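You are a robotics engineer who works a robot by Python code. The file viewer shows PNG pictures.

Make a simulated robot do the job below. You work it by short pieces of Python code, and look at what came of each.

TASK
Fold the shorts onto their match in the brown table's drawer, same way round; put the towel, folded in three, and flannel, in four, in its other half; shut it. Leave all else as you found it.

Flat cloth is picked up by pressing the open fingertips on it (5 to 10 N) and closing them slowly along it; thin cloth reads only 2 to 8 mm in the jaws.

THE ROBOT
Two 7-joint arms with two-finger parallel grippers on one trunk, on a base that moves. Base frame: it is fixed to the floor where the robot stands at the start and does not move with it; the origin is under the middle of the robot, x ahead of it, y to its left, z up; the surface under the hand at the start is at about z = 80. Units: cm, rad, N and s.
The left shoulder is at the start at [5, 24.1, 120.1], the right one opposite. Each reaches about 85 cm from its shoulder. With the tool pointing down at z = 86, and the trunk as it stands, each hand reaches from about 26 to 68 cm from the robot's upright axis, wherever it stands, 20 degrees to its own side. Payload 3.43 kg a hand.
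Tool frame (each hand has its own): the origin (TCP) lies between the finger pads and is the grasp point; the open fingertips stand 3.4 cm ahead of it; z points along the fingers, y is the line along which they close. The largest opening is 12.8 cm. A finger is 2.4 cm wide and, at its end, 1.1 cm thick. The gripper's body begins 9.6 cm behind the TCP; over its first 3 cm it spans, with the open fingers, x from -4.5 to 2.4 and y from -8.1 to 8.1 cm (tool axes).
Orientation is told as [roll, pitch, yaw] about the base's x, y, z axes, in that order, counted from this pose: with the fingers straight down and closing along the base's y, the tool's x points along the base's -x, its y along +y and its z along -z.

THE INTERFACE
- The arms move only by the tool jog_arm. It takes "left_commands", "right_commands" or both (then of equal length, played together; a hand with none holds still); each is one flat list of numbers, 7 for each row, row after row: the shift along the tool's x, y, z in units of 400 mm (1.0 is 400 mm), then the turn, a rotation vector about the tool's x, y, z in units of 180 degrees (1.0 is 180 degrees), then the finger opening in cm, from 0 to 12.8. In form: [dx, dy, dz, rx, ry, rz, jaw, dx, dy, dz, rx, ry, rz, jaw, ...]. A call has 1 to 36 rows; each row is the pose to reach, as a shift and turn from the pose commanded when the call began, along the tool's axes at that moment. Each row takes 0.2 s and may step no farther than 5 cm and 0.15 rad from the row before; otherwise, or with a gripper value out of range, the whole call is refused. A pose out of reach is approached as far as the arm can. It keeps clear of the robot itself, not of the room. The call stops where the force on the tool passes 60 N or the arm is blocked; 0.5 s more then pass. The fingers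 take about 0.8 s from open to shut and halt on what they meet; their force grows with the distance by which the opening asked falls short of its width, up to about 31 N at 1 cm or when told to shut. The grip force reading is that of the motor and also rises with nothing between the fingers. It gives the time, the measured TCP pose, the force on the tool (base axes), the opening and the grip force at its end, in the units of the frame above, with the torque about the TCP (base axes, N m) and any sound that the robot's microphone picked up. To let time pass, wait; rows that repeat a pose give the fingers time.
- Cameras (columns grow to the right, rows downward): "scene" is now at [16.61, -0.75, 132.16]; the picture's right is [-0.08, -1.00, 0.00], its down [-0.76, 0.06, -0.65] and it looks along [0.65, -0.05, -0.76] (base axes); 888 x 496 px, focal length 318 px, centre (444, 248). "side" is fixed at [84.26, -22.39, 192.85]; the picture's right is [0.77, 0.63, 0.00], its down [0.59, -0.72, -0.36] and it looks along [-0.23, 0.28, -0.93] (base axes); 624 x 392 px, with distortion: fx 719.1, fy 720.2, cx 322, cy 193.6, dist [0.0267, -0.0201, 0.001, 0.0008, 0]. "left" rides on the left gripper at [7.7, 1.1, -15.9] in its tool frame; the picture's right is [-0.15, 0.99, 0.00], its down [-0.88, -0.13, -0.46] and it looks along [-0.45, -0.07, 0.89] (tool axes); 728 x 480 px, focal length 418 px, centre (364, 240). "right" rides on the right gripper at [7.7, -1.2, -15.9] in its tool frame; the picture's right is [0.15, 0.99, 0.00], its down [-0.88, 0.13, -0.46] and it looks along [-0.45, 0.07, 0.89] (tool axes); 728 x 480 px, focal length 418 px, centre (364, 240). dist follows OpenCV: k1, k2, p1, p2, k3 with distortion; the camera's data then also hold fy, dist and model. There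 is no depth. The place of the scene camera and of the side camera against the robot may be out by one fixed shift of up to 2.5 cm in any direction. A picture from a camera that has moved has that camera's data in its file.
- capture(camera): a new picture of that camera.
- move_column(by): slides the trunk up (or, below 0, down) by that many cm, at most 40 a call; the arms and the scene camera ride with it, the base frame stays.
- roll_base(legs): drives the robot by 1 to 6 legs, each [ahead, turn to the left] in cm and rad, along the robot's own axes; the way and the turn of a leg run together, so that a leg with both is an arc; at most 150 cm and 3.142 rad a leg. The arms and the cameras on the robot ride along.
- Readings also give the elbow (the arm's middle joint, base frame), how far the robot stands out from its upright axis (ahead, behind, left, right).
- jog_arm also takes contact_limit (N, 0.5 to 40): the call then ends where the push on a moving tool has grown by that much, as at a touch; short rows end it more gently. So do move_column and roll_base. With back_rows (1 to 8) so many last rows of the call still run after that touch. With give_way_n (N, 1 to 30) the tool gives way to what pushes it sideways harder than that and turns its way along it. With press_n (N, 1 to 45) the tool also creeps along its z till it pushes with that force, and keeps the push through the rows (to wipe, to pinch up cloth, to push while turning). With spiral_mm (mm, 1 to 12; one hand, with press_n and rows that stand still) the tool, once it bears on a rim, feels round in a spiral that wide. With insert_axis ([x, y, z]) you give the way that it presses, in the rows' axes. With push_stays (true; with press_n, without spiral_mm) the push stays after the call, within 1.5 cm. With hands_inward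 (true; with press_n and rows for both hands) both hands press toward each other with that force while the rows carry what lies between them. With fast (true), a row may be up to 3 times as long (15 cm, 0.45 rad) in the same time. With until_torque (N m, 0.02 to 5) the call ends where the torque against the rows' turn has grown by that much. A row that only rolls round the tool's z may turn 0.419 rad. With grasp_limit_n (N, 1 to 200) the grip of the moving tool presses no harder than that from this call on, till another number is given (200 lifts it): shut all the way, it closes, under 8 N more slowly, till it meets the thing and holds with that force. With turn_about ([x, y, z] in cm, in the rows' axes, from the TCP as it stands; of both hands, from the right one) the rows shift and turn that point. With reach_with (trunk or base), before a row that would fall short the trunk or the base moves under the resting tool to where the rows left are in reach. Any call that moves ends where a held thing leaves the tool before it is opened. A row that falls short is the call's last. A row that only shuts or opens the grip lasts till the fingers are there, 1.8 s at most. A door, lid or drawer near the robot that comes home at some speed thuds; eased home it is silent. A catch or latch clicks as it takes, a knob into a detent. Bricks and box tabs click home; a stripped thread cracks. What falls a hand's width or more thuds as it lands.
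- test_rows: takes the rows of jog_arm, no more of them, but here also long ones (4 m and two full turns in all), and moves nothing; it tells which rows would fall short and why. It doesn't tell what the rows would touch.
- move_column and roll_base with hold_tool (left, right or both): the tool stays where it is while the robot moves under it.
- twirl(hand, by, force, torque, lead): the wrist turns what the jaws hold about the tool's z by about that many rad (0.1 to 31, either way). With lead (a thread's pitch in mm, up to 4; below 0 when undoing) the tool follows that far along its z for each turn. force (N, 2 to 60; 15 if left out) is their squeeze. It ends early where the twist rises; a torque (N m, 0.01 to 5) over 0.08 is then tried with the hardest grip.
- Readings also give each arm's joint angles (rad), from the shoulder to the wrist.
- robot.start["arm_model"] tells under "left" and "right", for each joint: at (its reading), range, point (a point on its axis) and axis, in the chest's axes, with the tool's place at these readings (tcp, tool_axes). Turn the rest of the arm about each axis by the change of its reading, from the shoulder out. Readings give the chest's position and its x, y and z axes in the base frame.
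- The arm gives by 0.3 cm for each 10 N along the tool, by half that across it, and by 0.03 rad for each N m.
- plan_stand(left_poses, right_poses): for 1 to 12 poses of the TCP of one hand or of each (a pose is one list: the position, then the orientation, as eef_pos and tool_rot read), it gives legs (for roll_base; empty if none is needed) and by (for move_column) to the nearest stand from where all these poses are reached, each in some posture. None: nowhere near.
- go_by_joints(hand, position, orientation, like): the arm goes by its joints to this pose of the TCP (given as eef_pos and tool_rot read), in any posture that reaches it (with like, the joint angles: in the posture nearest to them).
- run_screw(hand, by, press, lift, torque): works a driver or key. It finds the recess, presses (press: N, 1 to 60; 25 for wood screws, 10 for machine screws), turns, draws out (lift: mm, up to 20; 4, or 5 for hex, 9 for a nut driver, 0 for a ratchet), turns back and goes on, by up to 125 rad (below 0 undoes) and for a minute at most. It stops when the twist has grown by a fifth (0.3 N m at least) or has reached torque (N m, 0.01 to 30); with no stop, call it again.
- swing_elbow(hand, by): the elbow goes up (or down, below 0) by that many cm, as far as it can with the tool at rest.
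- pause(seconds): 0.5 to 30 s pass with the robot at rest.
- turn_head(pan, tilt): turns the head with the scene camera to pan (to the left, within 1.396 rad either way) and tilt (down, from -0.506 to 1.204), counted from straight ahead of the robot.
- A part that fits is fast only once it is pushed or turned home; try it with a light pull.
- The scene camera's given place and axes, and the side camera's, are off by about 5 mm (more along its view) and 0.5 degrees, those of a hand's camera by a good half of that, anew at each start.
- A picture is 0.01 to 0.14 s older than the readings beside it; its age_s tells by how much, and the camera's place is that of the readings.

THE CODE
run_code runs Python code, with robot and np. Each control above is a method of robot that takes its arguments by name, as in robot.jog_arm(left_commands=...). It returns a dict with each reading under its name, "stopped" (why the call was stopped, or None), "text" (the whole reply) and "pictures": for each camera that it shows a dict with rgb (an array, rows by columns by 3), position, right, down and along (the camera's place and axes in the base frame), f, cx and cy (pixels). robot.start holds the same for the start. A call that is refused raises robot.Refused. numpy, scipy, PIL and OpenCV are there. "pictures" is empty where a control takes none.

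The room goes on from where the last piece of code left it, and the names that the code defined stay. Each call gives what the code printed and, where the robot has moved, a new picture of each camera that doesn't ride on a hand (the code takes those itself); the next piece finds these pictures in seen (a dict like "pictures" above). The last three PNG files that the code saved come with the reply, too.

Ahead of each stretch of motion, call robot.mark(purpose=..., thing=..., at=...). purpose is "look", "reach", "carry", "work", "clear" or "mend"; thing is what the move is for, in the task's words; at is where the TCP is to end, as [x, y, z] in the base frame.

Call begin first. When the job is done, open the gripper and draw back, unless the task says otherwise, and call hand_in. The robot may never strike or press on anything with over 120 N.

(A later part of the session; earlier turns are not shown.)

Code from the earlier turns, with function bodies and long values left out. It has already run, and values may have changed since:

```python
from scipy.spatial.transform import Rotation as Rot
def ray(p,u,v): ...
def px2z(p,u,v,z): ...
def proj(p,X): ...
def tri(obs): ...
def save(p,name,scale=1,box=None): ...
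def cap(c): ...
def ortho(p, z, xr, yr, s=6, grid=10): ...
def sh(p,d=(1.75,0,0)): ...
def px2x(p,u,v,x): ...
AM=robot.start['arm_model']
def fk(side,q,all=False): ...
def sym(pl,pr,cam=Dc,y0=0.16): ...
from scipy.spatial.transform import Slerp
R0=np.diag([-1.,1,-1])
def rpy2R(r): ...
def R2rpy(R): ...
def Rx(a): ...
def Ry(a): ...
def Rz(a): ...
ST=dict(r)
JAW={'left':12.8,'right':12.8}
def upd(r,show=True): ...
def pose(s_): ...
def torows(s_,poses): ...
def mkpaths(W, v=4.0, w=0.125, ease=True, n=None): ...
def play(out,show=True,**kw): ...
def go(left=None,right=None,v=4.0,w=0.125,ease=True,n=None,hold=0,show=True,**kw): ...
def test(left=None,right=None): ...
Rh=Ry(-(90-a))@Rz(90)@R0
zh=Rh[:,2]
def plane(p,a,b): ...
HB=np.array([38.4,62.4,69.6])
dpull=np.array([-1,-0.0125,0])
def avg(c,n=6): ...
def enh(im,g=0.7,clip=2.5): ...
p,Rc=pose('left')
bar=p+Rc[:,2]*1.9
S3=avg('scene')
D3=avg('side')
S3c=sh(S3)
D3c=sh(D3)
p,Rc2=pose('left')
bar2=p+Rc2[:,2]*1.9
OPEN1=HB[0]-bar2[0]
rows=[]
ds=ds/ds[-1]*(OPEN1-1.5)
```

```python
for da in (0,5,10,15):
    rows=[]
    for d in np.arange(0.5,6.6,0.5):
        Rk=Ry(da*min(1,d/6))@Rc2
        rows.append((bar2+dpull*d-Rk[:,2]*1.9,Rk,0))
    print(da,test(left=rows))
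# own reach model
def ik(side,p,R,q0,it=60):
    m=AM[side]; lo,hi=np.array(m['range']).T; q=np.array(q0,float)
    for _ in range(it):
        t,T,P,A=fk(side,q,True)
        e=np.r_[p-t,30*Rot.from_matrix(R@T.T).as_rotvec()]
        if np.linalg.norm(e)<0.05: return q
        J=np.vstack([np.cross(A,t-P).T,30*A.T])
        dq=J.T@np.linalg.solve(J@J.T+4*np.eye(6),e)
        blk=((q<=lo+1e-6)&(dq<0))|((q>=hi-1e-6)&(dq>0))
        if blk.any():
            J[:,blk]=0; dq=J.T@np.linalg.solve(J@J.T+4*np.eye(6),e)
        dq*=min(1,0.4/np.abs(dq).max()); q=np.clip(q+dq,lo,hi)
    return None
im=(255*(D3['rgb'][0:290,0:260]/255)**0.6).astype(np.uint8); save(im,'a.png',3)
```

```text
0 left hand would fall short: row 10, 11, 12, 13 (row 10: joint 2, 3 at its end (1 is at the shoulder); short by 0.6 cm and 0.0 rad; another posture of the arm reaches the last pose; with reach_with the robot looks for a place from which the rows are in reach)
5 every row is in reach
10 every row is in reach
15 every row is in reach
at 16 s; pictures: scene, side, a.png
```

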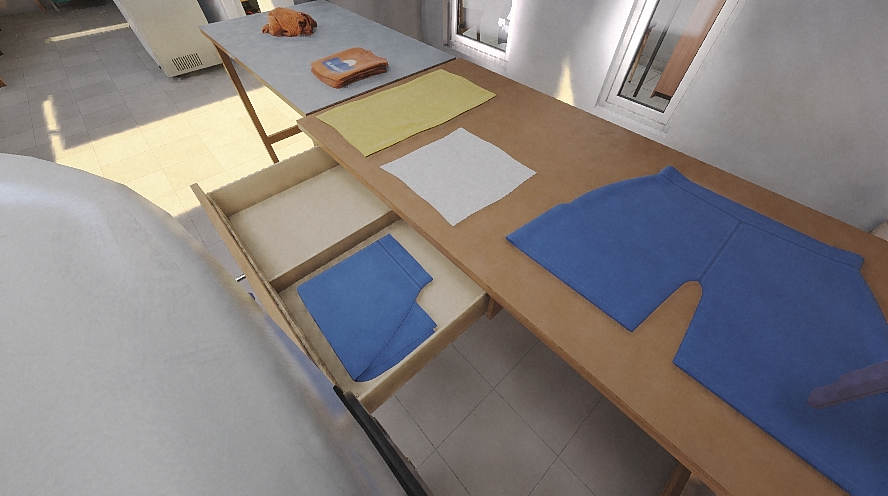

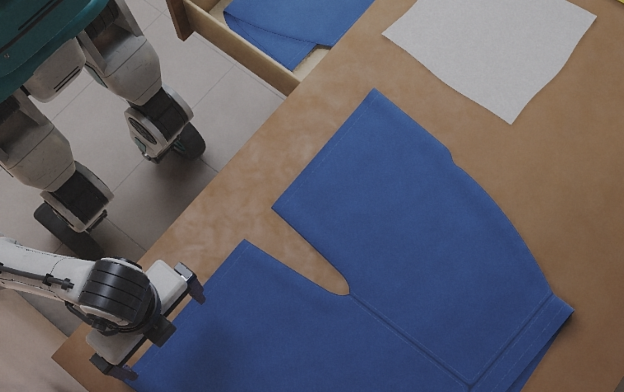

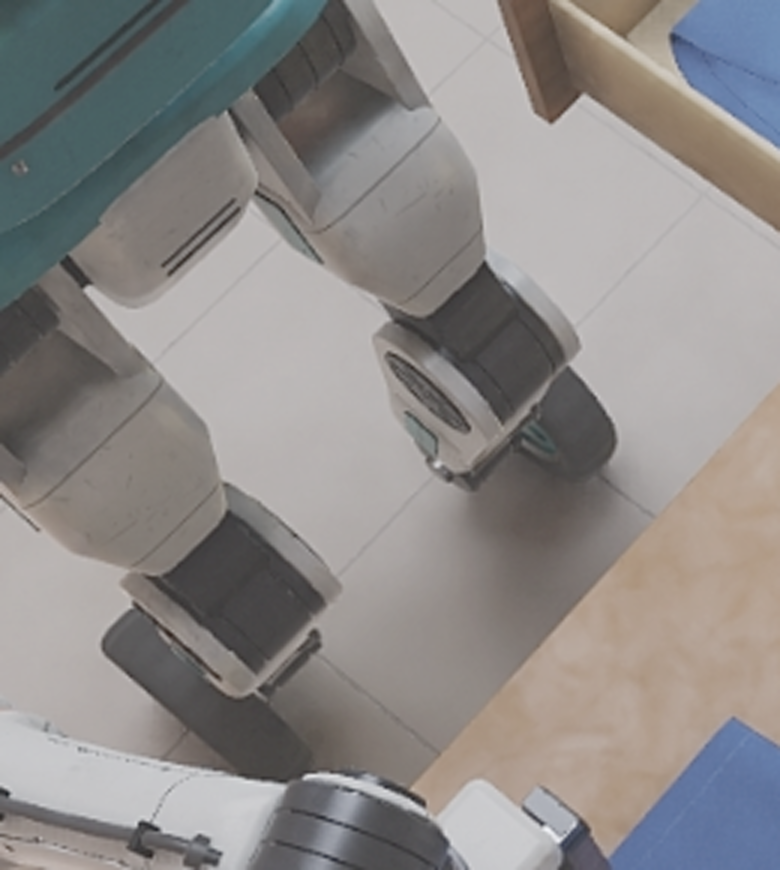

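```python
rows=[]
for d in np.arange(0.5,6.1,0.5):
    Rk=Ry(6*min(1,d/6))@Rc2
    rows.append((bar2+dpull*d-Rk[:,2]*1.9,Rk,0))
robot.mark(purpose="work",thing="the drawer",at=list(rows[-1][0]))
r=play({'left':rows},contact_limit=10)
p,Rc3=pose('left'); bar3=p+Rc3[:,2]*1.9; print(bar3,HB[0]-bar3[0])
S4=avg('scene'); D4=avg('side'); S4c=sh(S4); D4c=sh(D4)
save(enh(ortho(S4c,66.5,(0,55),(18,105),12,5)),'o1.png')
```

```text
t 18.8 stopped None base [-0.21, 0.16, 0.0] chest [0.02, -0.01, 120.16] out [61.0, 28.0, 68.0, 38.0]
  left [-2.59, 62.0, 71.21] [-0.663, 0.026, 1.567] F [4.4, -6.5, -1.6] gap 1.07 gf 30.5 el [-18.9, 42.2, 111.8] q [1.84, 2.555, -2.548, 1.124, 2.658, -0.871, -0.478]
  right [56.65, -22.59, 91.24] [0.0, 0.0, 0.0] F [0.1, -0.2, -0.7] gap 12.8 gf 0.0 el [30.2, -31.6, 103.7] q [0.932, 0.274, -0.471, 1.243, 0.597, -2.007, 0.37]
  >> left joints allow a turn about the tool's z of: [2.443, -3.491]
[-1.42 61.96 69.71] 39.82073649268553
at 19 s; pictures: scene, side, o1.png
```

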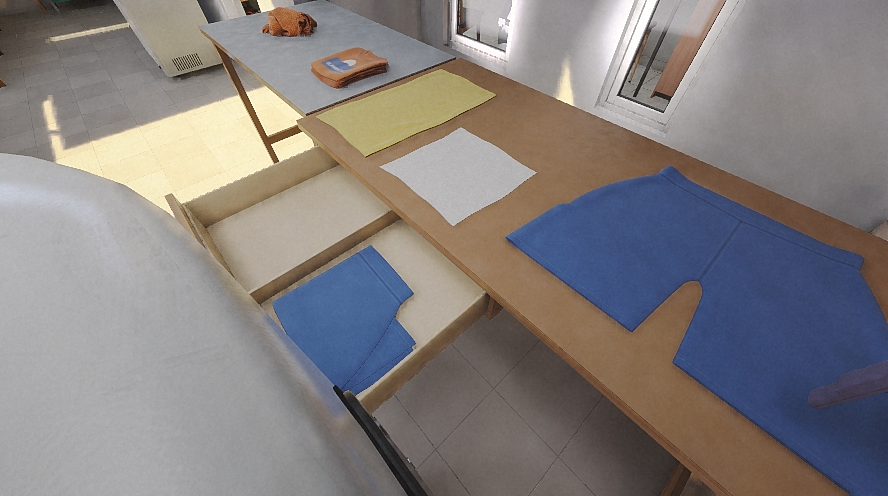

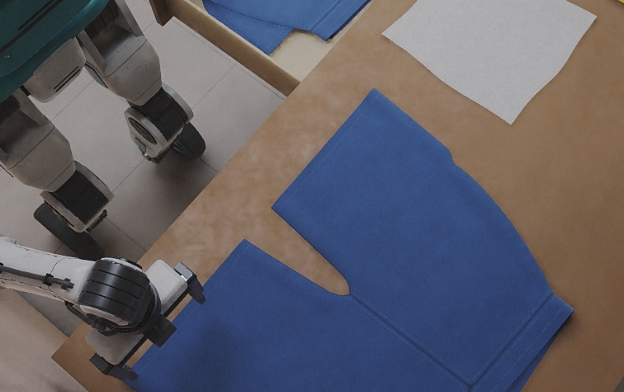

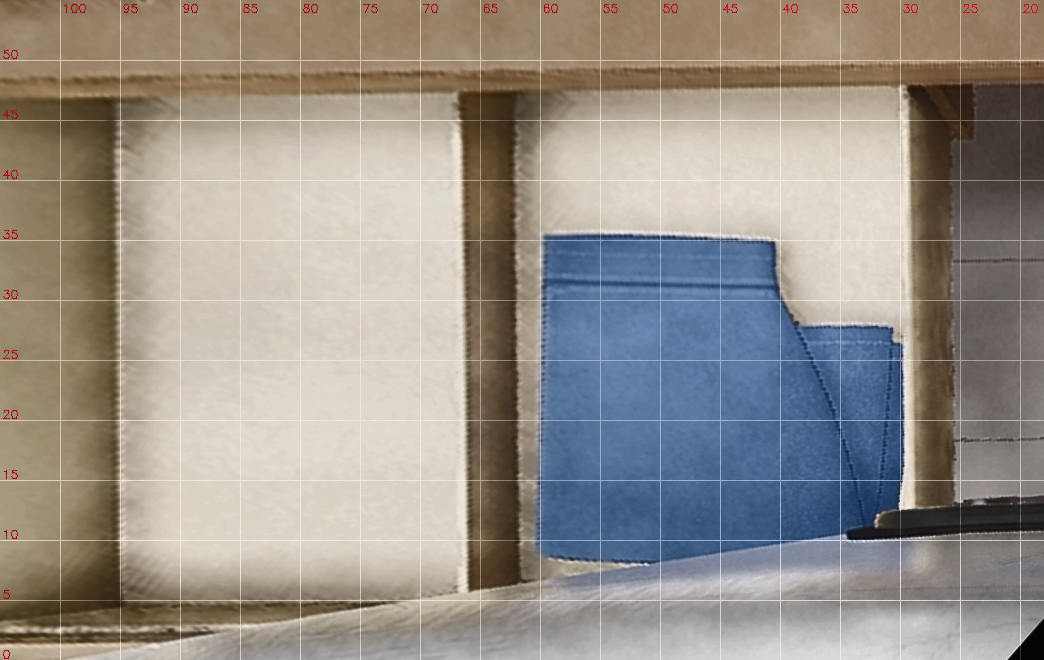

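```python
def tochest(p,R,st):
    bx,by,hd,cz=st; Q=Rz(-hd)
    return Q@(np.array(p,float)-[bx,by,cz]),Q@R
def towld(P,st):
    bx,by,hd,cz=st; return np.array(P)@Rz(hd).T+[bx,by,cz]
def family(side,p,R,st,n=40,seed=0):
    rs=np.random.RandomState(seed); pc,Rc_=tochest(p,R,st); lo,hi=np.array(AM[side]['range']).T; out=[]
    for i in range(n):
        q0=np.array([rs.uniform(0,2.2),rs.uniform(-0.3,1.2),rs.uniform(-2.2,1),rs.uniform(0.3,2.2),rs.uniform(-2,2),rs.uniform(-2,0.5),rs.uniform(-2,2)])
        q=ik(side,pc,Rc_,q0)
        if q is not None: out.append(q)
    return out
def tilt(yaw,t,about='y'):
    # yaw (deg) of the hand, then tip the fingers by t deg toward the hand's own forward
    return Rz(yaw)@Ry(-t)@R0
def rep(side,tip,R,st):
    p=np.array(tip)-R[:,2]*3.4
    F=family(side,p,R,st,25)
    pc,Rc_=tochest(p,R,st); w=pc-Rc_[:,2]*23.6; shd=np.array([5,24.1 if side=='left' else -24.1,0])
    s='wd %.1f az %.0f n=%d'%(np.linalg.norm(w-shd),np.degrees(np.arctan2(*(w-shd)[[1,0]])),len(F))
    if F:
        E=np.array([towld(fk(side,q,True)[2][3],st) for q in F]); s+=' elbow y %.0f..%.0f z %.0f..%.0f'%(E[:,1].min(),E[:,1].max(),E[:,2].min(),E[:,2].max())
    return s
for st in [(29,0.2,18,120.1),(29,0.2,22,120.1),(29,0.2,26,120.1)]:
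    print(st)
    for yaw,t in[(0,35),(0,45),(15,35),(15,45),(25,35)]:
        print('  far pick',yaw,t,rep('right',[99.5,19,80.3],tilt(yaw,t),st))
    print('  far put',rep('right',[99.5,-18,81],tilt(0,35),st))
    print('  near pick',rep('left',[55.5,30,80.3],R0,st))
```

```text
(29, 0.2, 18, 120.1)
  far pick 0 35 wd 61.3 az 25 n=0
  far pick 0 45 wd 59.8 az 28 n=25 elbow y -5..-2 z 104..114
  far pick 15 35 wd 59.2 az 22 n=25 elbow y -9..-3 z 104..117
  far pick 15 45 wd 57.1 az 23 n=25 elbow y -12..-3 z 99..118
  far pick 25 35 wd 58.3 az 19 n=25 elbow y -12..-3 z 102..118
  far put wd 46.2 az -14 n=24 elbow y -39..-6 z 93..124
  near pick wd 32.3 az -8 n=16 elbow y 44..53 z 96..129
(29, 0.2, 22, 120.1)
  far pick 0 35 wd 59.7 az 22 n=25 elbow y -5..-0 z 105..116
  far pick 0 45 wd 58.3 az 24 n=25 elbow y -7..-1 z 101..116
  far pick 15 35 wd 57.5 az 18 n=25 elbow y -10..-1 z 101..119
  far pick 15 45 wd 55.5 az 20 n=25 elbow y -13..-2 z 98..119
  far pick 25 35 wd 56.7 az 15 n=25 elbow y -13..-2 z 100..120
  far put wd 44.8 az -19 n=24 elbow y -40..-4 z 92..124
  near pick wd 33.9 az -12 n=16 elbow y 44..52 z 97..130
(29, 0.2, 26, 120.1)
  far pick 0 35 wd 58.1 az 18 n=25 elbow y -7..1 z 102..119
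  far pick 0 45 wd 56.7 az 20 n=24 elbow y -8..0 z 99..118
  far pick 15 35 wd 55.9 az 14 n=25 elbow y -12..-0 z 99..121
  far pick 15 45 wd 53.9 az 16 n=25 elbow y -14..-1 z 96..120
  far pick 25 35 wd 55.1 az 11 n=24 elbow y -14..-0 z 99..121
  far put wd 43.4 az -24 n=24 elbow y -40..-3 z 92..123
  near pick wd 35.5 az -16 n=16 elbow y 43..52 z 97..131
at 19 s; pictures: none, as the robot has not moved
```

```python
def sim(side,poses,q0,st,qref=None,k=0.0,sub=2):
    m=AM[side]; lo,hi=np.array(m['range']).T; q=np.array(q0,float); Q=[]
    for p,R,*_ in poses:
        pc,Rc_=tochest(p,R,st)
        for it in range(30):
            t,T,P,A=fk(side,q,True)
            e=np.r_[pc-t,30*Rot.from_matrix(Rc_@T.T).as_rotvec()]
            J=np.vstack([np.cross(A,t-P).T,30*A.T])
            for rep_ in range(3):
                Jp=J.T@np.linalg.inv(J@J.T+1*np.eye(6)); dq=Jp@e
                if qref is not None and it<3: 
                    dn=(np.eye(7)-Jp@J)@(k*(np.array(qref)-q)); dn[np.abs(J).sum(0)==0]=0; dq=dq+dn
                blk=((q<=lo+1e-6)&(dq<0))|((q>=hi-1e-6)&(dq>0))
                if not blk.any(): break
                J[:,blk]=0
            dq*=min(1,0.05/max(np.abs(dq).max(),1e-9)); q=np.clip(q+dq,lo,hi)
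            if it>3 and np.linalg.norm(e)<0.02: break
        Q.append((q.copy(),np.linalg.norm(e)))
    return Q
keep=dict(ST); keepJ=dict(JAW)
ST.update({k:v for k,v in robot.start.items() if k.startswith('left')}); JAW['left']=12.8
ps=mkpaths({'left':[([35,45,94],Ry(-25)@Rz(50)@R0,8),(np.array([37.3,59.5,71.5])-zh*10,Rh,5)]})['left']
ST.update(keep); JAW.update(keepJ)
st0=(0,0,0,120.14)
Q=sim('left',ps,AM['left']['at'],st0)
print(Q[-1], towld(fk('left',Q[-1][0],True)[2][3],st0))
print('observed q [2.321, 2.562, -2.503, 1.484, 2.196, -0.576, 0.017] el [-12.4, 42.1, 101.7]')
for k in (0.02,0.1):
  for qref in (AM['left']['at'],np.mean(AM['left']['range'],1),[0.9,0.3,-0.5,1.2,0.6,-1,0]):
    Q=sim('left',ps,AM['left']['at'],st0,qref,k); print(k,Q[-1], towld(fk('left',Q[-1][0],True)[2][3],st0))
```

```text
(array([ 2.33,  2.57, -2.5 ,  1.48,  2.18, -0.58,  0.02]), np.float64(9.119799070254184e-06)) [-12.34  42.01 101.59]
observed q [2.321, 2.562, -2.503, 1.484, 2.196, -0.576, 0.017] el [-12.4, 42.1, 101.7]
0.02 (array([ 2.33,  2.57, -2.5 ,  1.48,  2.18, -0.58,  0.02]), np.float64(0.000123076246538435)) [-12.34  42.01 101.59]
0.02 (array([ 2.33,  2.57, -2.5 ,  1.48,  2.18, -0.58,  0.02]), np.float64(0.0001640972919307269)) [-12.34  42.01 101.59]
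0.02 (array([ 2.33,  2.57, -2.5 ,  1.48,  2.18, -0.58,  0.02]), np.float64(0.0001223008655989355)) [-12.34  42.01 101.59]
0.1 (array([ 2.33,  2.57, -2.5 ,  1.48,  2.18, -0.58,  0.02]), np.float64(0.0006164629418557116)) [-12.34  42.01 101.59]
0.1 (array([ 0.23,  1.56, -1.71,  1.48,  1.51,  0.95,  1.67]), np.float64(0.00012209303550981548)) [  5.26  55.1  117.9 ]
0.1 (array([ 0.29,  1.56, -1.76,  1.48,  1.51,  0.95,  1.67]), np.float64(0.0001017779266356834)) [  5.27  55.1  117.91]
at 19 s; pictures: none, as the robot has not moved
```

```python
stA=(29,0.2,21,120.14)
def stand():
    b=ST['robot x, y, heading']; return (b[0],b[1],np.degrees(b[2]),ST['chest position'][2])
def carry(p,R,stfrom,stto):
    pc,Rc_=tochest(p,R,stfrom); return towld(pc,stto),Rz(stto[2])@Rc_
def check(out,st=None,q0=None,every=2):
    st=st or stand()
    for s_,ps in out.items():
        Q=sim(s_,ps,(q0 or {}).get(s_,ST[s_+'_joint angles']),st)
        for i,(q,e) in enumerate(Q):
            if i%every==0 or i==len(Q)-1: print(s_,i,ps[i][0],'el',towld(fk(s_,q,True)[2][3],st),q,'ERR %.1f'%e if e>0.3 else '')
pl,Rl=carry([55.5,29.5,94],R0,stA,stand()); pr,Rr_=carry([94,16,93],tilt(15,35),stA,stand())
print(pl,R2rpy(Rl),pr,R2rpy(Rr_))
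p,Rc3=pose('left'); z3=Rc3[:,2]
JAW['left']=3.5
WL=[(p-z3*6,Rc3,3.8),([0,58,90],Ry(-25)@Rz(75)@R0,4.5),([22,42,97],Ry(-8)@Rz(25)@R0,5),(pl,Rl,5)]
pR,RR_=pose('right')
WR=[(pR+(pr-pR)*f,Slerp([0,1],Rot.from_matrix([RR_,Rr_]))(f).as_matrix(),12.8-7.8*f) for f in(0.1,0.35,0.7,1)]
out=mkpaths({'left':WL,'right':WR}); JAW['left']=0
check(out); print(test(out['left'],out['right']))
```

```text
[35.03 18.02 94.02] [ 0.    0.   -0.37] [66.13 -8.38 93.02] [ 0.   -0.61 -0.1 ]
left 0 [-3.97 62.08 72.41] el [-19.6   42.13 112.98] [ 1.79  2.57 -2.53  1.14  2.68 -0.89 -0.5 ] 
left 2 [-5.93 61.91 78.67] el [-20.56  42.23 120.1 ] [ 1.51  2.57 -2.45  1.33  2.81 -0.86 -0.54] 
left 4 [-2.73 59.82 86.53] el [-18.21  42.47 130.42] [ 1.1   2.57 -2.25  1.71  2.86 -0.68 -0.51] ERR 0.7
left 6 [ 1.48 57.03 91.03] el [-13.91  42.65 136.83] [ 0.81  2.57 -2.05  1.98  2.86 -0.52 -0.49] ERR 1.3
left 8 [ 7.16 53.5  93.75] el [ -8.69  42.8  141.14] [ 0.55  2.57 -1.81  2.19  2.86 -0.4  -0.51] ERR 1.3
left 10 [13.75 49.14 95.79] el [-18.08  42.84 130.01] [ 1.16  2.57 -1.57  2.39  1.75 -0.95  0.52] ERR 0.7
left 12 [19.88 44.21 96.88] el [-12.26  48.26 130.12] [ 1.07  2.32 -1.32  2.5   1.65 -1.05  0.75] 
left 14 [24.54 38.8  96.96] el [ -3.73  53.39 126.85] [ 0.99  1.98 -1.1   2.51  1.59 -1.25  0.9 ] 
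left 16 [28.63 32.49 96.58] el [  6.82  55.28 120.13] [ 0.97  1.57 -0.97  2.48  1.52 -1.51  0.99] 
left 18 [32.22 25.35 95.63] el [ 17.66  51.79 113.67] [ 1.03  1.14 -1.01  2.37  1.43 -1.74  1.  ] 
left 20 [34.7  18.98 94.27] el [ 24.44  46.4  110.72] [ 1.08  0.85 -1.11  2.23  1.36 -1.82  0.94] 
left 21 [35.03 18.02 94.02] el [ 25.25  45.52 110.41] [ 1.09  0.81 -1.12  2.21  1.35 -1.83  0.93] 
right 0 [ 56.9  -22.22  91.29] el [ 30.12 -31.3  103.74] [ 0.94  0.27 -0.48  1.24  0.59 -1.99  0.37] 
right 2 [ 58.06 -20.48  91.5 ] el [ 30.13 -30.53 103.44] [ 0.93  0.24 -0.49  1.27  0.55 -1.94  0.41] 
right 4 [ 59.25 -18.69  91.73] el [ 30.16 -29.7  103.17] [ 0.92  0.22 -0.51  1.29  0.51 -1.89  0.45] 
right 6 [ 60.31 -17.11  91.93] el [ 30.14 -28.96 102.92] [ 0.92  0.19 -0.53  1.31  0.47 -1.84  0.49] 
right 8 [ 61.24 -15.72  92.1 ] el [ 30.18 -28.24 102.78] [ 0.92  0.17 -0.55  1.31  0.43 -1.79  0.52] 
right 10 [ 62.1  -14.43  92.26] el [ 30.17 -27.59 102.61] [ 0.91  0.15 -0.57  1.32  0.39 -1.75  0.56] 
right 12 [ 62.93 -13.18  92.42] el [ 30.13 -26.96 102.44] [ 0.91  0.13 -0.59  1.32  0.35 -1.7   0.59] 
right 14 [ 63.77 -11.92  92.58] el [ 30.14 -26.27 102.35] [ 0.91  0.11 -0.61  1.32  0.31 -1.65  0.62] 
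right 16 [ 64.59 -10.69  92.73] el [ 30.16 -25.56 102.3 ] [ 0.91  0.09 -0.64  1.31  0.26 -1.61  0.65] 
right 18 [65.4  -9.49 92.88] el [ 30.17 -24.84 102.26] [ 0.91  0.07 -0.66  1.29  0.22 -1.56  0.69] 
right 20 [66.04 -8.52 93.  ] el [ 30.17 -24.25 102.24] [ 0.91  0.05 -0.68  1.28  0.18 -1.52  0.72] 
right 21 [66.13 -8.38 93.02] el [ 30.17 -24.16 102.24] [ 0.91  0.05 -0.68  1.28  0.17 -1.52  0.72] 
left hand would fall short: row 4, 5, 6, 7, 8, 9, 10, 11, 12, 13, 14, 15, 16, 17, 18, 19 (row 4: joint 2, 5 at its end (1 is at the shoulder); short by 1.2 cm and 0.017 rad; another posture of the arm reaches the last pose; with reach_with the robot looks for a place from which the rows are in reach)
at 19 s; pictures: scene, side
```

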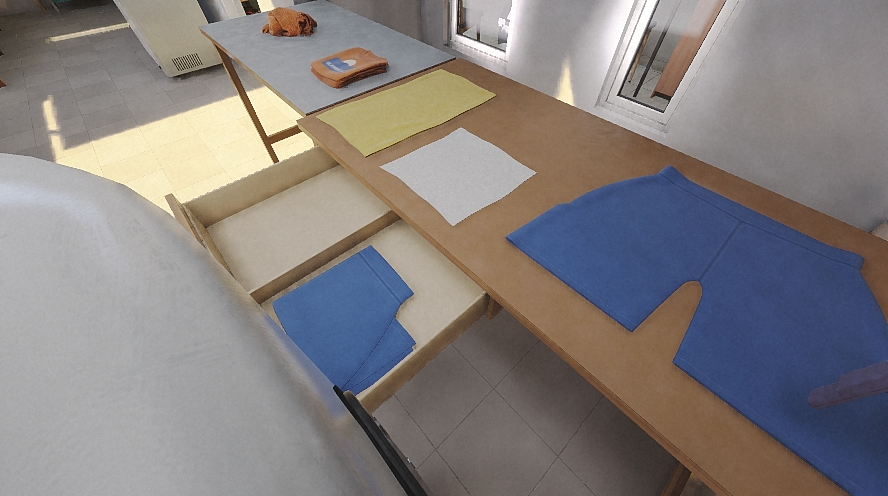

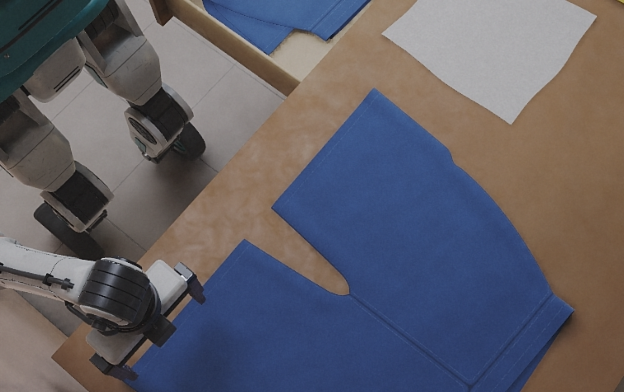

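```python
res=[]
JAW['left']=3.5
for y1 in(60,63):
  for z1 in (84,87):
    for pit1 in(25,12):
      for yaw1 in(85,65):
        for w2 in([20,56,89],[24,50,92],[18,60,88]):
            WL=[(p-z3*5,Ry(4)@Rc3,3.8),([2,y1,z1],Ry(-pit1)@Rz(yaw1)@R0,4.5),(w2,Ry(-5)@Rz(35)@R0,5),(pl,Rl,5)]
            o=mkpaths({'left':WL,'right':WR}); Q=sim('left',o['left'],ST['left_joint angles'],stand())
            dq=np.abs(np.diff([q for q,e in Q],axis=0)).max()
            res.append((round(max(e for q,e in Q),2),round(dq,2),y1,z1,pit1,yaw1,w2,WL))
res.sort(key=lambda x:x[0]+x[1])
for x in res[:6]: print(x[:7])
WL=res[0][7]; out=mkpaths({'left':WL,'right':WR}); JAW['left']=0
check({'left':out['left']}); print(test(out['left'],out['right']))
```

```text
(np.float64(0.01), np.float64(0.2), 60, 84, 25, 65, [18, 60, 88])
(np.float64(0.01), np.float64(0.2), 60, 87, 25, 85, [18, 60, 88])
(np.float64(0.01), np.float64(0.21), 60, 84, 12, 65, [18, 60, 88])
(np.float64(0.02), np.float64(0.2), 60, 87, 12, 65, [18, 60, 88])
(np.float64(0.02), np.float64(0.2), 63, 84, 12, 65, [20, 56, 89])
(np.float64(0.02), np.float64(0.2), 63, 87, 12, 65, [20, 56, 89])
left 0 [-3.75 62.06 72.31] el [-19.61  42.2  113.19] [ 1.78  2.56 -2.53  1.16  2.66 -0.86 -0.47] 
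left 2 [-5.31 61.96 76.92] el [-20.52  42.25 118.89] [ 1.56  2.57 -2.44  1.34  2.67 -0.81 -0.46] 
left 4 [-2.03 60.74 81.23] el [-19.97  42.51 124.59] [ 1.34  2.56 -2.32  1.62  2.61 -0.66 -0.46] 
left 6 [ 2.32 60.   84.15] el [-17.53  44.   128.98] [ 1.15  2.51 -2.19  1.82  2.54 -0.51 -0.41] 
left 8 [ 7.51 60.   85.78] el [-11.48  47.57 132.72] [ 0.88  2.35 -1.97  1.91  2.46 -0.43 -0.27] 
left 10 [13.4  60.   86.97] el [ -4.23  49.97 135.11] [ 0.54  2.23 -1.63  1.94  2.35 -0.42 -0.07] 
left 12 [18.07 60.   88.02] el [  0.97  50.8  135.88] [ 0.27  2.18 -1.29  1.91  2.19 -0.51  0.09] 
left 14 [21.53 58.86 89.07] el [  2.18  51.06 135.68] [ 0.22  2.16 -1.14  1.91  2.13 -0.59  0.09] 
left 16 [24.82 55.7  90.08] el [  3.7   51.05 135.88] [ 0.14  2.15 -0.96  1.96  2.04 -0.65  0.15] 
left 18 [27.85 50.73 91.04] el [  5.67  50.91 136.13] [ 0.04  2.15 -0.74  2.06  1.93 -0.7   0.27] 
left 20 [30.49 44.19 91.93] el [  8.53  50.75 135.98] [-0.12  2.15 -0.45  2.16  1.83 -0.77  0.43] 
left 22 [32.65 36.3  92.73] el [ 13.58  49.37 136.23] [-0.39  2.2  -0.06  2.24  1.78 -0.81  0.61] 
left 24 [34.21 27.3  93.45] el [ 20.49  44.31 137.97] [-0.64  2.42  0.29  2.27  1.84 -0.77  0.76] 
left 26 [34.96 19.24 93.95] el [ 25.51  40.22 136.93] [-0.83  2.57  0.6   2.22  1.85 -0.85  0.88] 
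left 27 [35.03 18.02 94.02] el [ 26.29  40.13 136.02] [-0.88  2.57  0.68  2.21  1.83 -0.89  0.91] 
every row is in reach
at 19 s; pictures: scene, side
```

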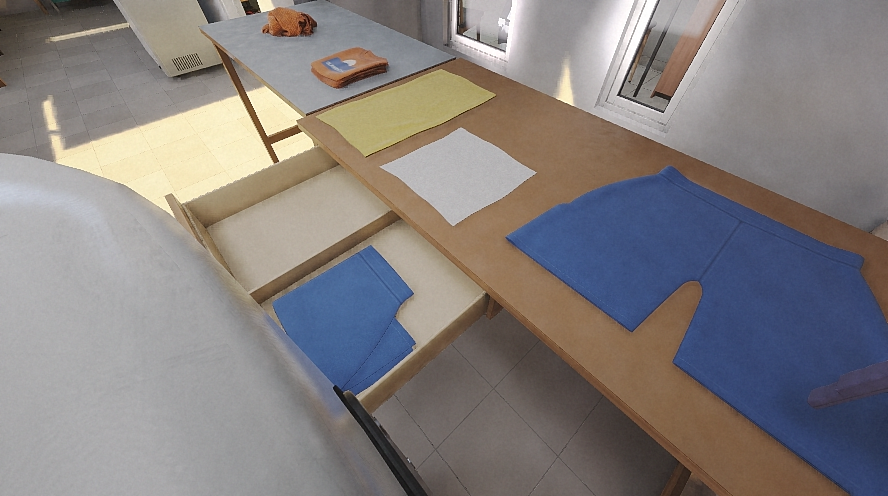

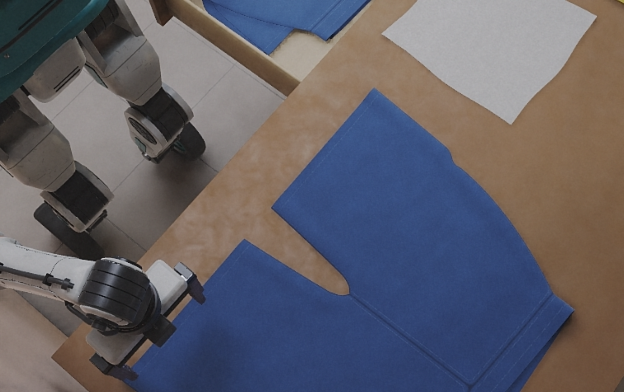

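```python
JAW['left']=3.5
WL=[(p-z3*5,Ry(4)@Rc3,3.8),([3,61,89],Ry(-22)@Rz(75)@R0,5)]
WR2=[WR[1],WR[3]]
out=mkpaths({'left':WL,'right':WR2}); JAW['left']=0
Q=sim('left',out['left'],ST['left_joint angles'],stand()); q1=Q[-1][0]; print(q1,max(e for q,e in Q),len(Q))
print(test(out['left'],out['right']))
pc,Rcc=tochest(pl,Rl,stand())
qg=ik('left',pc,Rcc,[1.3,0.75,-1.25,2.2,1.45,-1.7,0.9]); print(qg)
for f in np.linspace(0,1,9):
    t,T,P,A=fk('left',q1+(qg-q1)*f,True); print(towld(t,stand()),T[:,2],towld(P[3],stand()))
```

```text
[ 0.96  2.53 -2.03  1.87  2.6  -0.56 -0.17] 0.013933749747660365 8
every row is in reach
[ 1.24  0.85 -1.3   2.21  1.41 -1.71  0.95]
[ 3. 61. 89.] [ 0.37 -0.   -0.93] [-15.55  43.64 133.44]
[11.21 53.83 86.47] [ 0.32 -0.29 -0.9 ] [-12.06  48.32 130.32]
[16.67 46.43 85.42] [ 0.17 -0.48 -0.86] [ -7.64  51.91 127.03]
[20.13 39.91 85.35] [-0.03 -0.56 -0.83] [ -2.46  54.27 123.77]
[22.64 34.67 85.84] [-0.21 -0.51 -0.83] [  3.23  55.3  120.75]
[25.15 30.47 86.74] [-0.31 -0.38 -0.87] [  9.17  54.97 118.12]
[28.18 26.68 88.2 ] [-0.31 -0.22 -0.93] [ 15.08  53.29 116.01]
[31.64 22.66 90.53] [-0.19 -0.08 -0.98] [ 20.68  50.36 114.51]
[35.03 18.02 94.02] [ 0.  0. -1.] [ 25.69  46.32 113.63]
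at 19 s; pictures: scene, side
```

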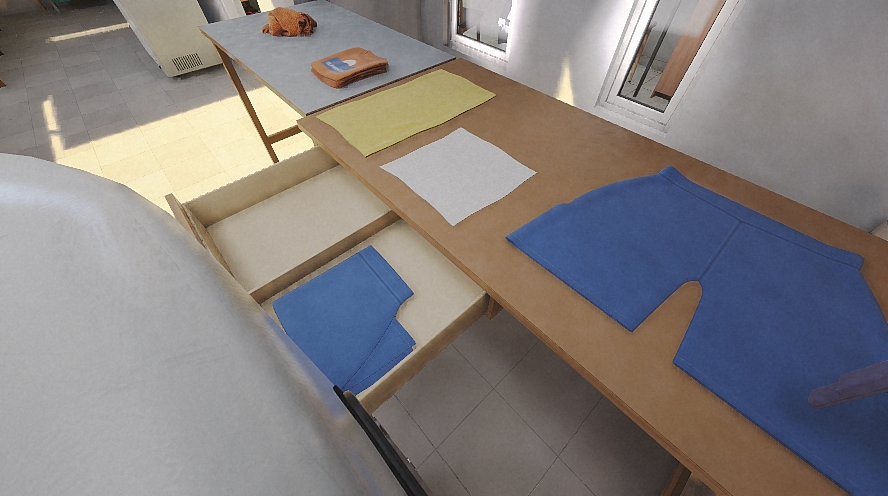

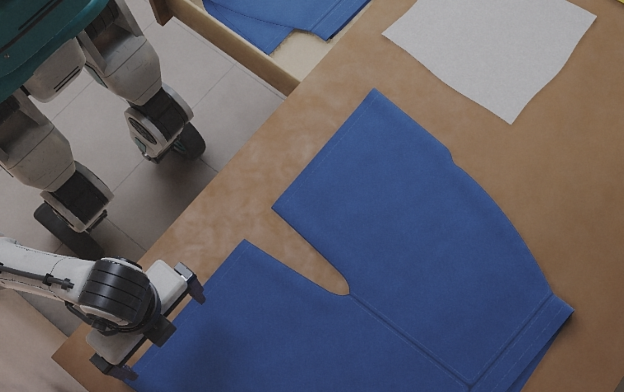

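```python
def tips(p,R,j):
    return np.array([p+R@np.array([sx*1.2,sy*(j/2+t),3.4]) for sx in(-1,1) for sy in(-1,1) for t in(0,1.1)])
JAW['left']=3.5
WL=[(p-z3*4.5,Ry(4)@Rc3,3.8),([-2.5,61.5,83],Ry(-26)@Rz(84)@R0,4.4),([4,61,89],Ry(-20)@Rz(74)@R0,5)]
WR2=[WR[1],WR[2],WR[3]]
out=mkpaths({'left':WL,'right':WR2},n=11)
for pp,RR,j in out['left']:
    t=tips(pp,RR,j); i=t[:,0].argmax(); print(t[i],t[:,2].min())
tt=test(out['left'],out['right']); print(tt)
if 'every row' in tt:
    robot.mark(purpose="clear",thing="the drawer's handle",at=[4,61,89])
    r=go(left=[(p,Rc3,3.5)],n=1,ease=False,show=False) if False else play({'left':[(p,Rc3,3.5)]},show=False)
    r=play(out)
    robot.mark(purpose="reach",thing="the shorts",at=[55.5,29.5,94])
    r=upd(robot.go_by_joints(hand='left',position=[float(x) for x in pl],orientation=[float(x) for x in R2rpy(Rl)],like=[float(x) for x in qg]))
```

```text
[ 1.03 63.2  70.6 ] 67.11463082103708
[-0.23 63.25 71.63] 68.19588711609116
[-0.93 63.26 73.1 ] 69.72703207444738
[-0.73 63.15 75.  ] 71.72571207113299
[ 0.13 62.85 77.56] 74.39320638630944
[ 1.33 62.52 80.18] 77.12026224961154
[ 2.66 62.19 82.3 ] 79.34882444658004
[ 4.42 61.83 84.16] 81.31390991893434
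[ 6.58 61.47 85.83] 83.10386198101678
[ 8.12 61.25 86.77] 84.14251476544493
[ 8.73 61.16 87.1 ] 84.5083417489311
every row is in reach
t 22.7 stopped None base [-0.21, 0.16, 0.0] chest [0.0, 0.0, 120.16] out [69.0, 28.0, 65.0, 31.0]
  left [3.79, 60.85, 88.91] [-0.323, -0.12, 1.304] F [0.6, 0.9, 0.4] gap 5.0 gf 0.0 el [-13.7, 44.2, 134.7] q [0.876, 2.498, -1.998, 1.918, 2.595, -0.48, -0.152]
  right [66.09, -8.37, 93.03] [0.0, -0.615, -0.105] F [0.0, -0.3, -0.2] gap 5.18 gf 0.0 el [30.2, -24.2, 102.0] q [0.897, 0.044, -0.679, 1.288, 0.162, -1.525, 0.723]
  >> left joints allow a turn about the tool's z of: [2.967, -3.316] | right joints allow a turn about the tool's z of: [1.92, -4.363]
t 26.2 stopped None base [-0.21, 0.16, 0.0] chest [0.01, -0.01, 120.13] out [69.0, 28.0, 53.0, 31.0]
  left [35.04, 17.98, 94.01] [-0.003, 0.005, -0.366] F [1.5, 1.0, 0.1] gap 5.0 gf 0.1 el [25.9, 46.4, 114.5] q [1.285, 0.864, -1.346, 2.215, 1.431, -1.686, 0.955]
  right [66.09, -8.36, 92.99] [0.0, -0.613, -0.105] F [-0.1, 0.5, -0.5] gap 5.18 gf 0.1 el [30.2, -24.2, 102.0] q [0.897, 0.044, -0.679, 1.288, 0.164, -1.525, 0.721]
at 26 s; pictures: scene, side
```

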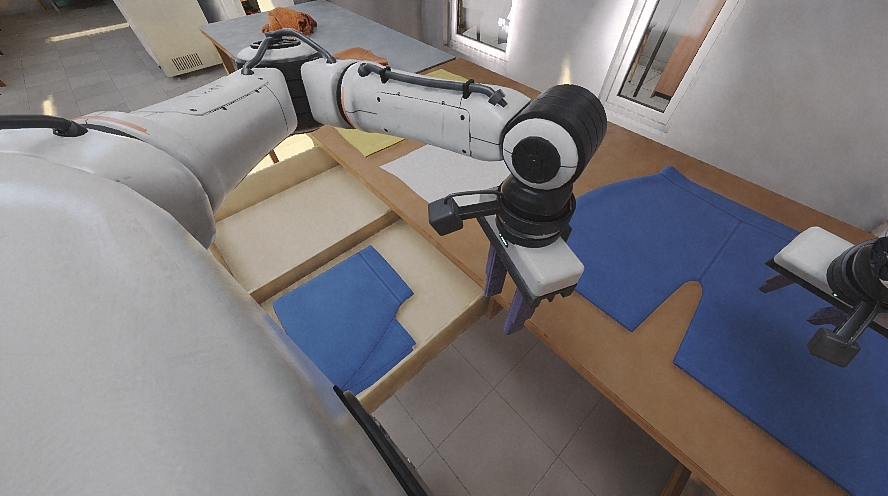

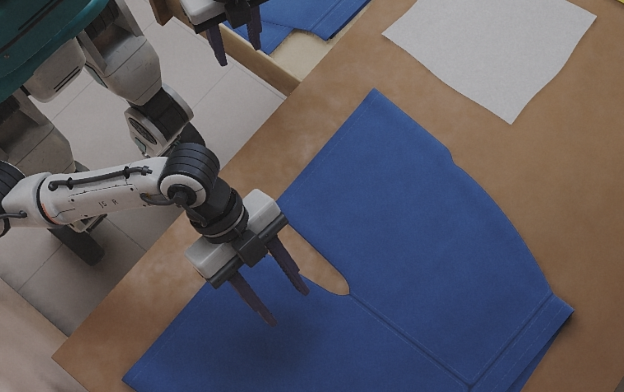

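```python
def spheres(side,q,st):
    t,T,P,A=fk(side,q,True); S_=[]
    for a,b,r_ in((P[1],P[3],6.0),(P[3],P[5],5.2),(P[5],t-T[:,2]*13,5.5)):
        for f in np.linspace(0,1,8): S_.append(np.r_[a+(b-a)*f,r_])
    for y in(-6,-2,2,6): S_.append(np.r_[t+T@np.array([-1,y,-11.5]),3.6])
    for z in(-7,-4,-1,2): S_.append(np.r_[t+T@np.array([0,0,z]),2.0])
    S_.append(np.r_[t+T@np.array([8.2,0,-17]),3.2])
    S_=np.array(S_); S_[:,:3]=towld(S_[:,:3],st); return S_
def mind(A,B): return (np.linalg.norm(A[:,None,:3]-B[None,:,:3],axis=2)-A[:,None,3]-B[None,:,3]).min()
def lean(a,yaw=0): return Rx(-a)@Rz(yaw)@R0   # a>0: fingers point toward -y
def tcp(tip,R): return np.array(tip,float)-R[:,2]*3.4
YC=0.5
def foldpose(th):
    c,s=np.cos(np.radians(th)),np.sin(np.radians(th))
    RL=lean(np.interp(th,[0,20,80,120,150,180],[0,0,25,45,40,25]))
    yl=np.interp(c,[-1,0,1],[-25.6,YC+1.5,29.8]); zl=80.5+np.interp(th,[0,90,180],[24,22,16])*s
    L_=tcp([55.5+2.5*s,yl,zl],RL)
    RR=tilt(np.interp(th,[0,90,180],[15,8,0]),np.interp(th,[0,90,180],[35,38,33]))
    yr=np.interp(c,[-1,0,1],[-15,YC+1,18.9])
    return (L_,RL),(tcp([99.5-0.7*s,yr,80.5+14*s],RR),RR)
stB=(26,-0.3,0,120.14)
seq=[(stA,0)]+[(stA,t) for t in range(10,81,10)]+[(tuple(np.array(stA)+(np.array(stB)-stA)*f),80) for f in(.25,.5,.75,1)]+[(stB,t) for t in range(90,181,10)]
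def rehearse(qr0):
    ql=np.array(ST['left_joint angles']); qr=np.array(qr0); rowsL=[];rowsR=[]
    for st,th in seq:
        (a,Ra),(b,Rb)=foldpose(th)
        ql,el=sim('left',[(a,Ra)]*2,ql,st)[-1]; qr,er=sim('right',[(b,Rb)]*2,qr,st)[-1]
        A,B=spheres('left',ql,st),spheres('right',qr,st)
        print(th,'hd %.0f'%st[2],'L',a,'el',A[7,:3],'e%.1f'%el,'| R',b,'el',B[7,:3],'e%.1f'%er,'| gap %.1f wall %.1f'%(mind(A,B),min((A[:,1]-A[:,3]).min(),(B[:,1]-B[:,3]).min())))
        rowsL.append((*carry(a,Ra,st,stand()),0)); rowsR.append((*carry(b,Rb,st,stand()),0))
    return rowsL,rowsR
rl,rr=rehearse(ST['right_joint angles'])
print(test(rl,rr))
pc,Rcc=tochest(*pose('right'),stand())
qup=ik('right',pc,Rcc,[1.6,0.3,-2.2,1.29,1.7,-1.0,0.7]); print(qup,fk('right',qup,True)[2][3])
_=rehearse(qup)
```

```text
0 hd 21 L [55.5 29.8 83.9] el [ 35.51  52.07 110.39] e0.0 | R [97.62 18.4  83.29] el [ 65.15  -8.09 103.14] e0.0 | gap 19.4 wall -26.5
10 hd 21 L [55.93 29.38 88.03] el [ 36.39  52.22 111.9 ] e0.0 | R [97.47 18.15 85.7 ] el [ 65.46  -8.62 103.18] e0.0 | gap 18.4 wall -26.5
20 hd 21 L [56.36 28.12 91.96] el [ 38.04  51.86 113.24] e0.0 | R [97.33 17.39 88.05] el [ 65.82  -9.44 103.11] e0.0 | gap 17.3 wall -26.5
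30 hd 21 L [56.75 26.32 95.56] el [ 38.85  51.72 114.34] e0.0 | R [97.2  16.13 90.25] el [ 66.19 -10.53 102.95] e0.0 | gap 16.8 wall -26.5
40 hd 21 L [57.11 23.79 98.72] el [ 40.25  51.13 115.17] e0.0 | R [97.08 14.41 92.24] el [ 66.54 -11.87 102.73] e0.0 | gap 16.5 wall -26.5
50 hd 21 L [ 57.42  20.61 101.35] el [ 42.09  50.09 115.74] e0.0 | R [96.97 12.29 93.95] el [ 66.84 -13.44 102.44] e0.0 | gap 16.1 wall -26.5
60 hd 21 L [ 57.67  16.88 103.39] el [ 44.19  48.61 116.05] e0.0 | R [96.88  9.83 95.34] el [ 67.04 -15.22 102.1 ] e0.0 | gap 15.7 wall -26.5
70 hd 21 L [ 57.85  12.72 104.77] el [ 46.35  46.72 116.06] e0.0 | R [96.81  7.11 96.36] el [ 67.1  -17.2  101.71] e0.0 | gap 15.3 wall -26.5
80 hd 21 L [ 57.96   8.26 105.47] el [ 48.41  44.47 115.7 ] e0.0 | R [96.76  4.2  96.98] el [ 66.96 -19.34 101.27] e0.0 | gap 14.7 wall -26.5
80 hd 16 L [ 57.96   8.26 105.47] el [ 49.66  44.86 115.61] e0.0 | R [96.76  4.2  96.98] el [ 65.14 -18.84 102.68] e0.0 | gap 14.1 wall -27.8
80 hd 10 L [ 57.96   8.26 105.47] el [ 50.82  45.18 115.58] e0.0 | R [96.76  4.2  96.98] el [ 63.22 -18.17 104.46] e0.0 | gap 13.4 wall -28.8
80 hd 5 L [ 57.96   8.26 105.47] el [ 51.83  45.45 115.63] e0.0 | R [96.76  4.2  96.98] el [ 61.19 -17.24 106.72] e0.0 | gap 12.3 wall -29.7
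80 hd 0 L [ 57.96   8.26 105.47] el [ 52.63  45.69 115.81] e0.0 | R [96.76  4.2  96.98] el [ 59.   -15.8  109.78] e0.0 | gap 10.9 wall -30.4
90 hd 0 L [ 58.     3.7  105.44] el [ 54.65  43.23 114.75] e0.0 | R [96.73  1.21 97.18] el [ 59.03 -18.25 108.24] e0.0 | gap 10.4 wall -30.4
100 hd 0 L [ 57.96  -0.84 104.29] el [ 56.04  40.73 112.94] e0.0 | R [96.76 -1.62 96.99] el [ 59.   -20.16 107.36] e0.0 | gap 9.4 wall -30.4
110 hd 0 L [ 57.85  -5.25 102.52] el [ 56.8   38.25 110.59] e0.0 | R [96.81 -4.36 96.38] el [ 58.82 -21.91 106.53] e0.0 | gap 8.1 wall -30.4
120 hd 0 L [ 57.67  -9.4  100.22] el [ 56.81  35.94 107.81] e0.0 | R [96.89 -6.94 95.36] el [ 58.51 -23.46 105.74] e0.0 | gap 6.4 wall -30.4
130 hd 0 L [ 57.42 -13.41  97.78] el [ 57.9   31.72 106.77] e0.0 | R [96.98 -9.26 93.98] el [ 58.13 -24.76 105.  ] e0.0 | gap 4.3 wall -30.8
140 hd 0 L [ 57.11 -16.88  95.04] el [ 58.2   28.05 105.75] e0.0 | R [ 97.09 -11.26  92.28] el [ 57.71 -25.75 104.32] e0.0 | gap 2.0 wall -31.7
150 hd 0 L [ 56.75 -19.72  92.1 ] el [ 57.97  25.   104.77] e0.0 | R [ 97.22 -12.88  90.3 ] el [ 57.31 -26.39 103.73] e0.0 | gap -0.5 wall -32.4
160 hd 0 L [ 56.36 -21.99  89.21] el [ 57.86  21.34 104.74] e0.0 | R [ 97.35 -14.06  88.1 ] el [ 56.98 -26.64 103.25] e0.0 | gap -3.1 wall -32.6
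170 hd 0 L [ 55.93 -23.48  86.34] el [ 57.38  18.28 104.7 ] e0.0 | R [ 97.5  -14.78  85.76] el [ 56.78 -26.46 102.92] e0.0 | gap -4.5 wall -32.5
180 hd 0 L [ 55.5  -24.16  83.58] el [ 56.7   15.85 104.63] e0.0 | R [ 97.65 -15.    83.35] el [ 56.74 -25.83 102.8 ] e0.0 | gap -3.2 wall -31.8
left hand would fall short: row 22 (row 22: the arm would meet the other arm; short by 1.8 cm and 0.052 rad; the last pose is in reach with the trunk moved by -30.0 cm; with reach_with the robot looks for a place from which the rows are in reach)
[ 1.81  0.15 -2.26  1.28  1.33 -0.84  1.46] [ 35.29 -27.1    6.22]
0 hd 21 L [55.5 29.8 83.9] el [ 35.51  52.07 110.39] e0.0 | R [97.62 18.4  83.29] el [ 70.31  -7.48 116.8 ] e0.0 | gap 20.4 wall -26.5
10 hd 21 L [55.93 29.38 88.03] el [ 36.39  52.22 111.9 ] e0.0 | R [97.47 18.15 85.7 ] el [ 70.81  -8.21 118.9 ] e0.0 | gap 19.8 wall -26.5
20 hd 21 L [56.36 28.12 91.96] el [ 38.04  51.86 113.24] e0.0 | R [97.33 17.39 88.05] el [ 71.27  -9.32 121.04] e0.0 | gap 18.9 wall -26.5
30 hd 21 L [56.75 26.32 95.56] el [ 38.85  51.72 114.34] e0.0 | R [97.2  16.13 90.25] el [ 71.66 -10.78 123.14] e0.0 | gap 18.1 wall -26.5
40 hd 21 L [57.11 23.79 98.72] el [ 40.25  51.13 115.17] e0.0 | R [97.08 14.41 92.24] el [ 71.93 -12.57 125.1 ] e0.0 | gap 17.4 wall -26.5
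50 hd 21 L [ 57.42  20.61 101.35] el [ 42.09  50.09 115.74] e0.0 | R [96.97 12.29 93.95] el [ 72.06 -14.63 126.87] e0.0 | gap 16.8 wall -26.5
60 hd 21 L [ 57.67  16.88 103.39] el [ 44.19  48.61 116.05] e0.0 | R [96.88  9.83 95.34] el [ 72.05 -16.91 128.36] e0.0 | gap 16.2 wall -26.5
70 hd 21 L [ 57.85  12.72 104.77] el [ 46.35  46.72 116.06] e0.0 | R [96.81  7.11 96.36] el [ 71.9  -19.35 129.53] e0.0 | gap 15.6 wall -26.5
80 hd 21 L [ 57.96   8.26 105.47] el [ 48.41  44.47 115.7 ] e0.0 | R [96.76  4.2  96.98] el [ 71.62 -21.87 130.35] e0.0 | gap 15.0 wall -27.9
80 hd 16 L [ 57.96   8.26 105.47] el [ 49.66  44.86 115.61] e0.0 | R [96.76  4.2  96.98] el [ 69.32 -21.39 129.19] e0.0 | gap 14.6 wall -27.8
80 hd 10 L [ 57.96   8.26 105.47] el [ 50.82  45.18 115.58] e0.0 | R [96.76  4.2  96.98] el [ 66.9  -20.76 127.6 ] e0.0 | gap 13.9 wall -28.8
80 hd 5 L [ 57.96   8.26 105.47] el [ 51.83  45.45 115.63] e0.0 | R [96.76  4.2  96.98] el [ 64.27 -19.76 125.56] e0.0 | gap 13.0 wall -29.7
80 hd 0 L [ 57.96   8.26 105.47] el [ 52.63  45.69 115.81] e0.0 | R [96.76  4.2  96.98] el [ 61.27 -18.   122.95] e0.0 | gap 11.5 wall -30.4
90 hd 0 L [ 58.     3.7  105.44] el [ 54.65  43.23 114.75] e0.0 | R [96.73  1.21 97.18] el [ 61.59 -20.86 124.26] e0.0 | gap 11.1 wall -30.4
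100 hd 0 L [ 57.96  -0.84 104.29] el [ 56.04  40.73 112.94] e0.0 | R [96.76 -1.62 96.99] el [ 61.68 -23.06 124.85] e0.0 | gap 10.7 wall -30.4
110 hd 0 L [ 57.85  -5.25 102.52] el [ 56.8   38.25 110.59] e0.0 | R [96.81 -4.36 96.38] el [ 61.68 -25.01 125.03] e0.0 | gap 10.5 wall -31.0
120 hd 0 L [ 57.67  -9.4  100.22] el [ 56.81  35.94 107.81] e0.0 | R [96.89 -6.94 95.36] el [ 61.63 -26.66 124.84] e0.0 | gap 10.7 wall -32.7
130 hd 0 L [ 57.42 -13.41  97.78] el [ 57.9   31.72 106.77] e0.0 | R [96.98 -9.26 93.98] el [ 61.58 -27.96 124.31] e0.0 | gap 9.9 wall -34.0
140 hd 0 L [ 57.11 -16.88  95.04] el [ 58.2   28.05 105.75] e0.0 | R [ 97.09 -11.26  92.28] el [ 61.57 -28.87 123.47] e0.0 | gap 9.8 wall -34.9
150 hd 0 L [ 56.75 -19.72  92.1 ] el [ 57.97  25.   104.77] e0.0 | R [ 97.22 -12.88  90.3 ] el [ 61.59 -29.35 122.34] e0.0 | gap 10.1 wall -35.4
160 hd 0 L [ 56.36 -21.99  89.21] el [ 57.86  21.34 104.74] e0.0 | R [ 97.35 -14.06  88.1 ] el [ 61.66 -29.4  120.94] e0.0 | gap 10.3 wall -35.4
170 hd 0 L [ 55.93 -23.48  86.34] el [ 57.38  18.28 104.7 ] e0.0 | R [ 97.5  -14.78  85.76] el [ 61.72 -28.97 119.27] e0.0 | gap 9.2 wall -35.0
180 hd 0 L [ 55.5  -24.16  83.58] el [ 56.7   15.85 104.63] e0.0 | R [ 97.65 -15.    83.35] el [ 61.73 -28.05 117.35] e0.0 | gap 7.1 wall -34.1
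at 26 s; pictures: scene, side
```

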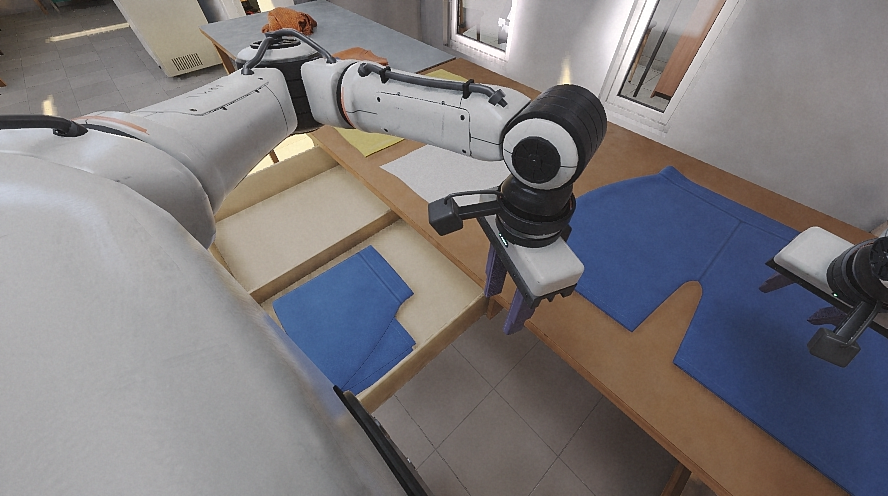

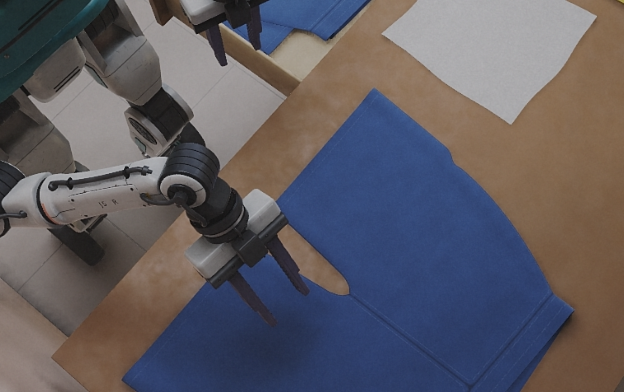

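```python
robot.mark(purpose="reach",thing="the shorts",at=[55.5,29.5,94])
r=upd(robot.turn_head(pan=-0.25,tilt=1.0),False)
r=upd(robot.roll_base(legs=[[29.0,0.0]]))
D5=cap('side'); save((255*(D5['rgb'][0:392,0:400]/255)**0.6).astype(np.uint8),'a.png',2.5)
```

```text
t 30.2 stopped None base [29.16, -0.29, -0.008] chest [29.06, -0.1, 120.13] out [69.0, 28.0, 53.0, 31.0]
  left [64.2, 17.63, 93.99] [0.003, 0.002, -0.373] F [2.6, -0.5, 1.3] gap 5.0 gf 0.0 el [55.3, 46.1, 114.5] q [1.286, 0.862, -1.349, 2.218, 1.424, -1.688, 0.962]
  right [95.08, -8.93, 93.01] [0.0, -0.613, -0.112] F [-0.1, 0.0, 0.0] gap 5.18 gf 0.0 el [59.1, -24.5, 102.0] q [0.897, 0.044, -0.677, 1.288, 0.164, -1.525, 0.721]
at 30 s; pictures: scene, side, a.png
```

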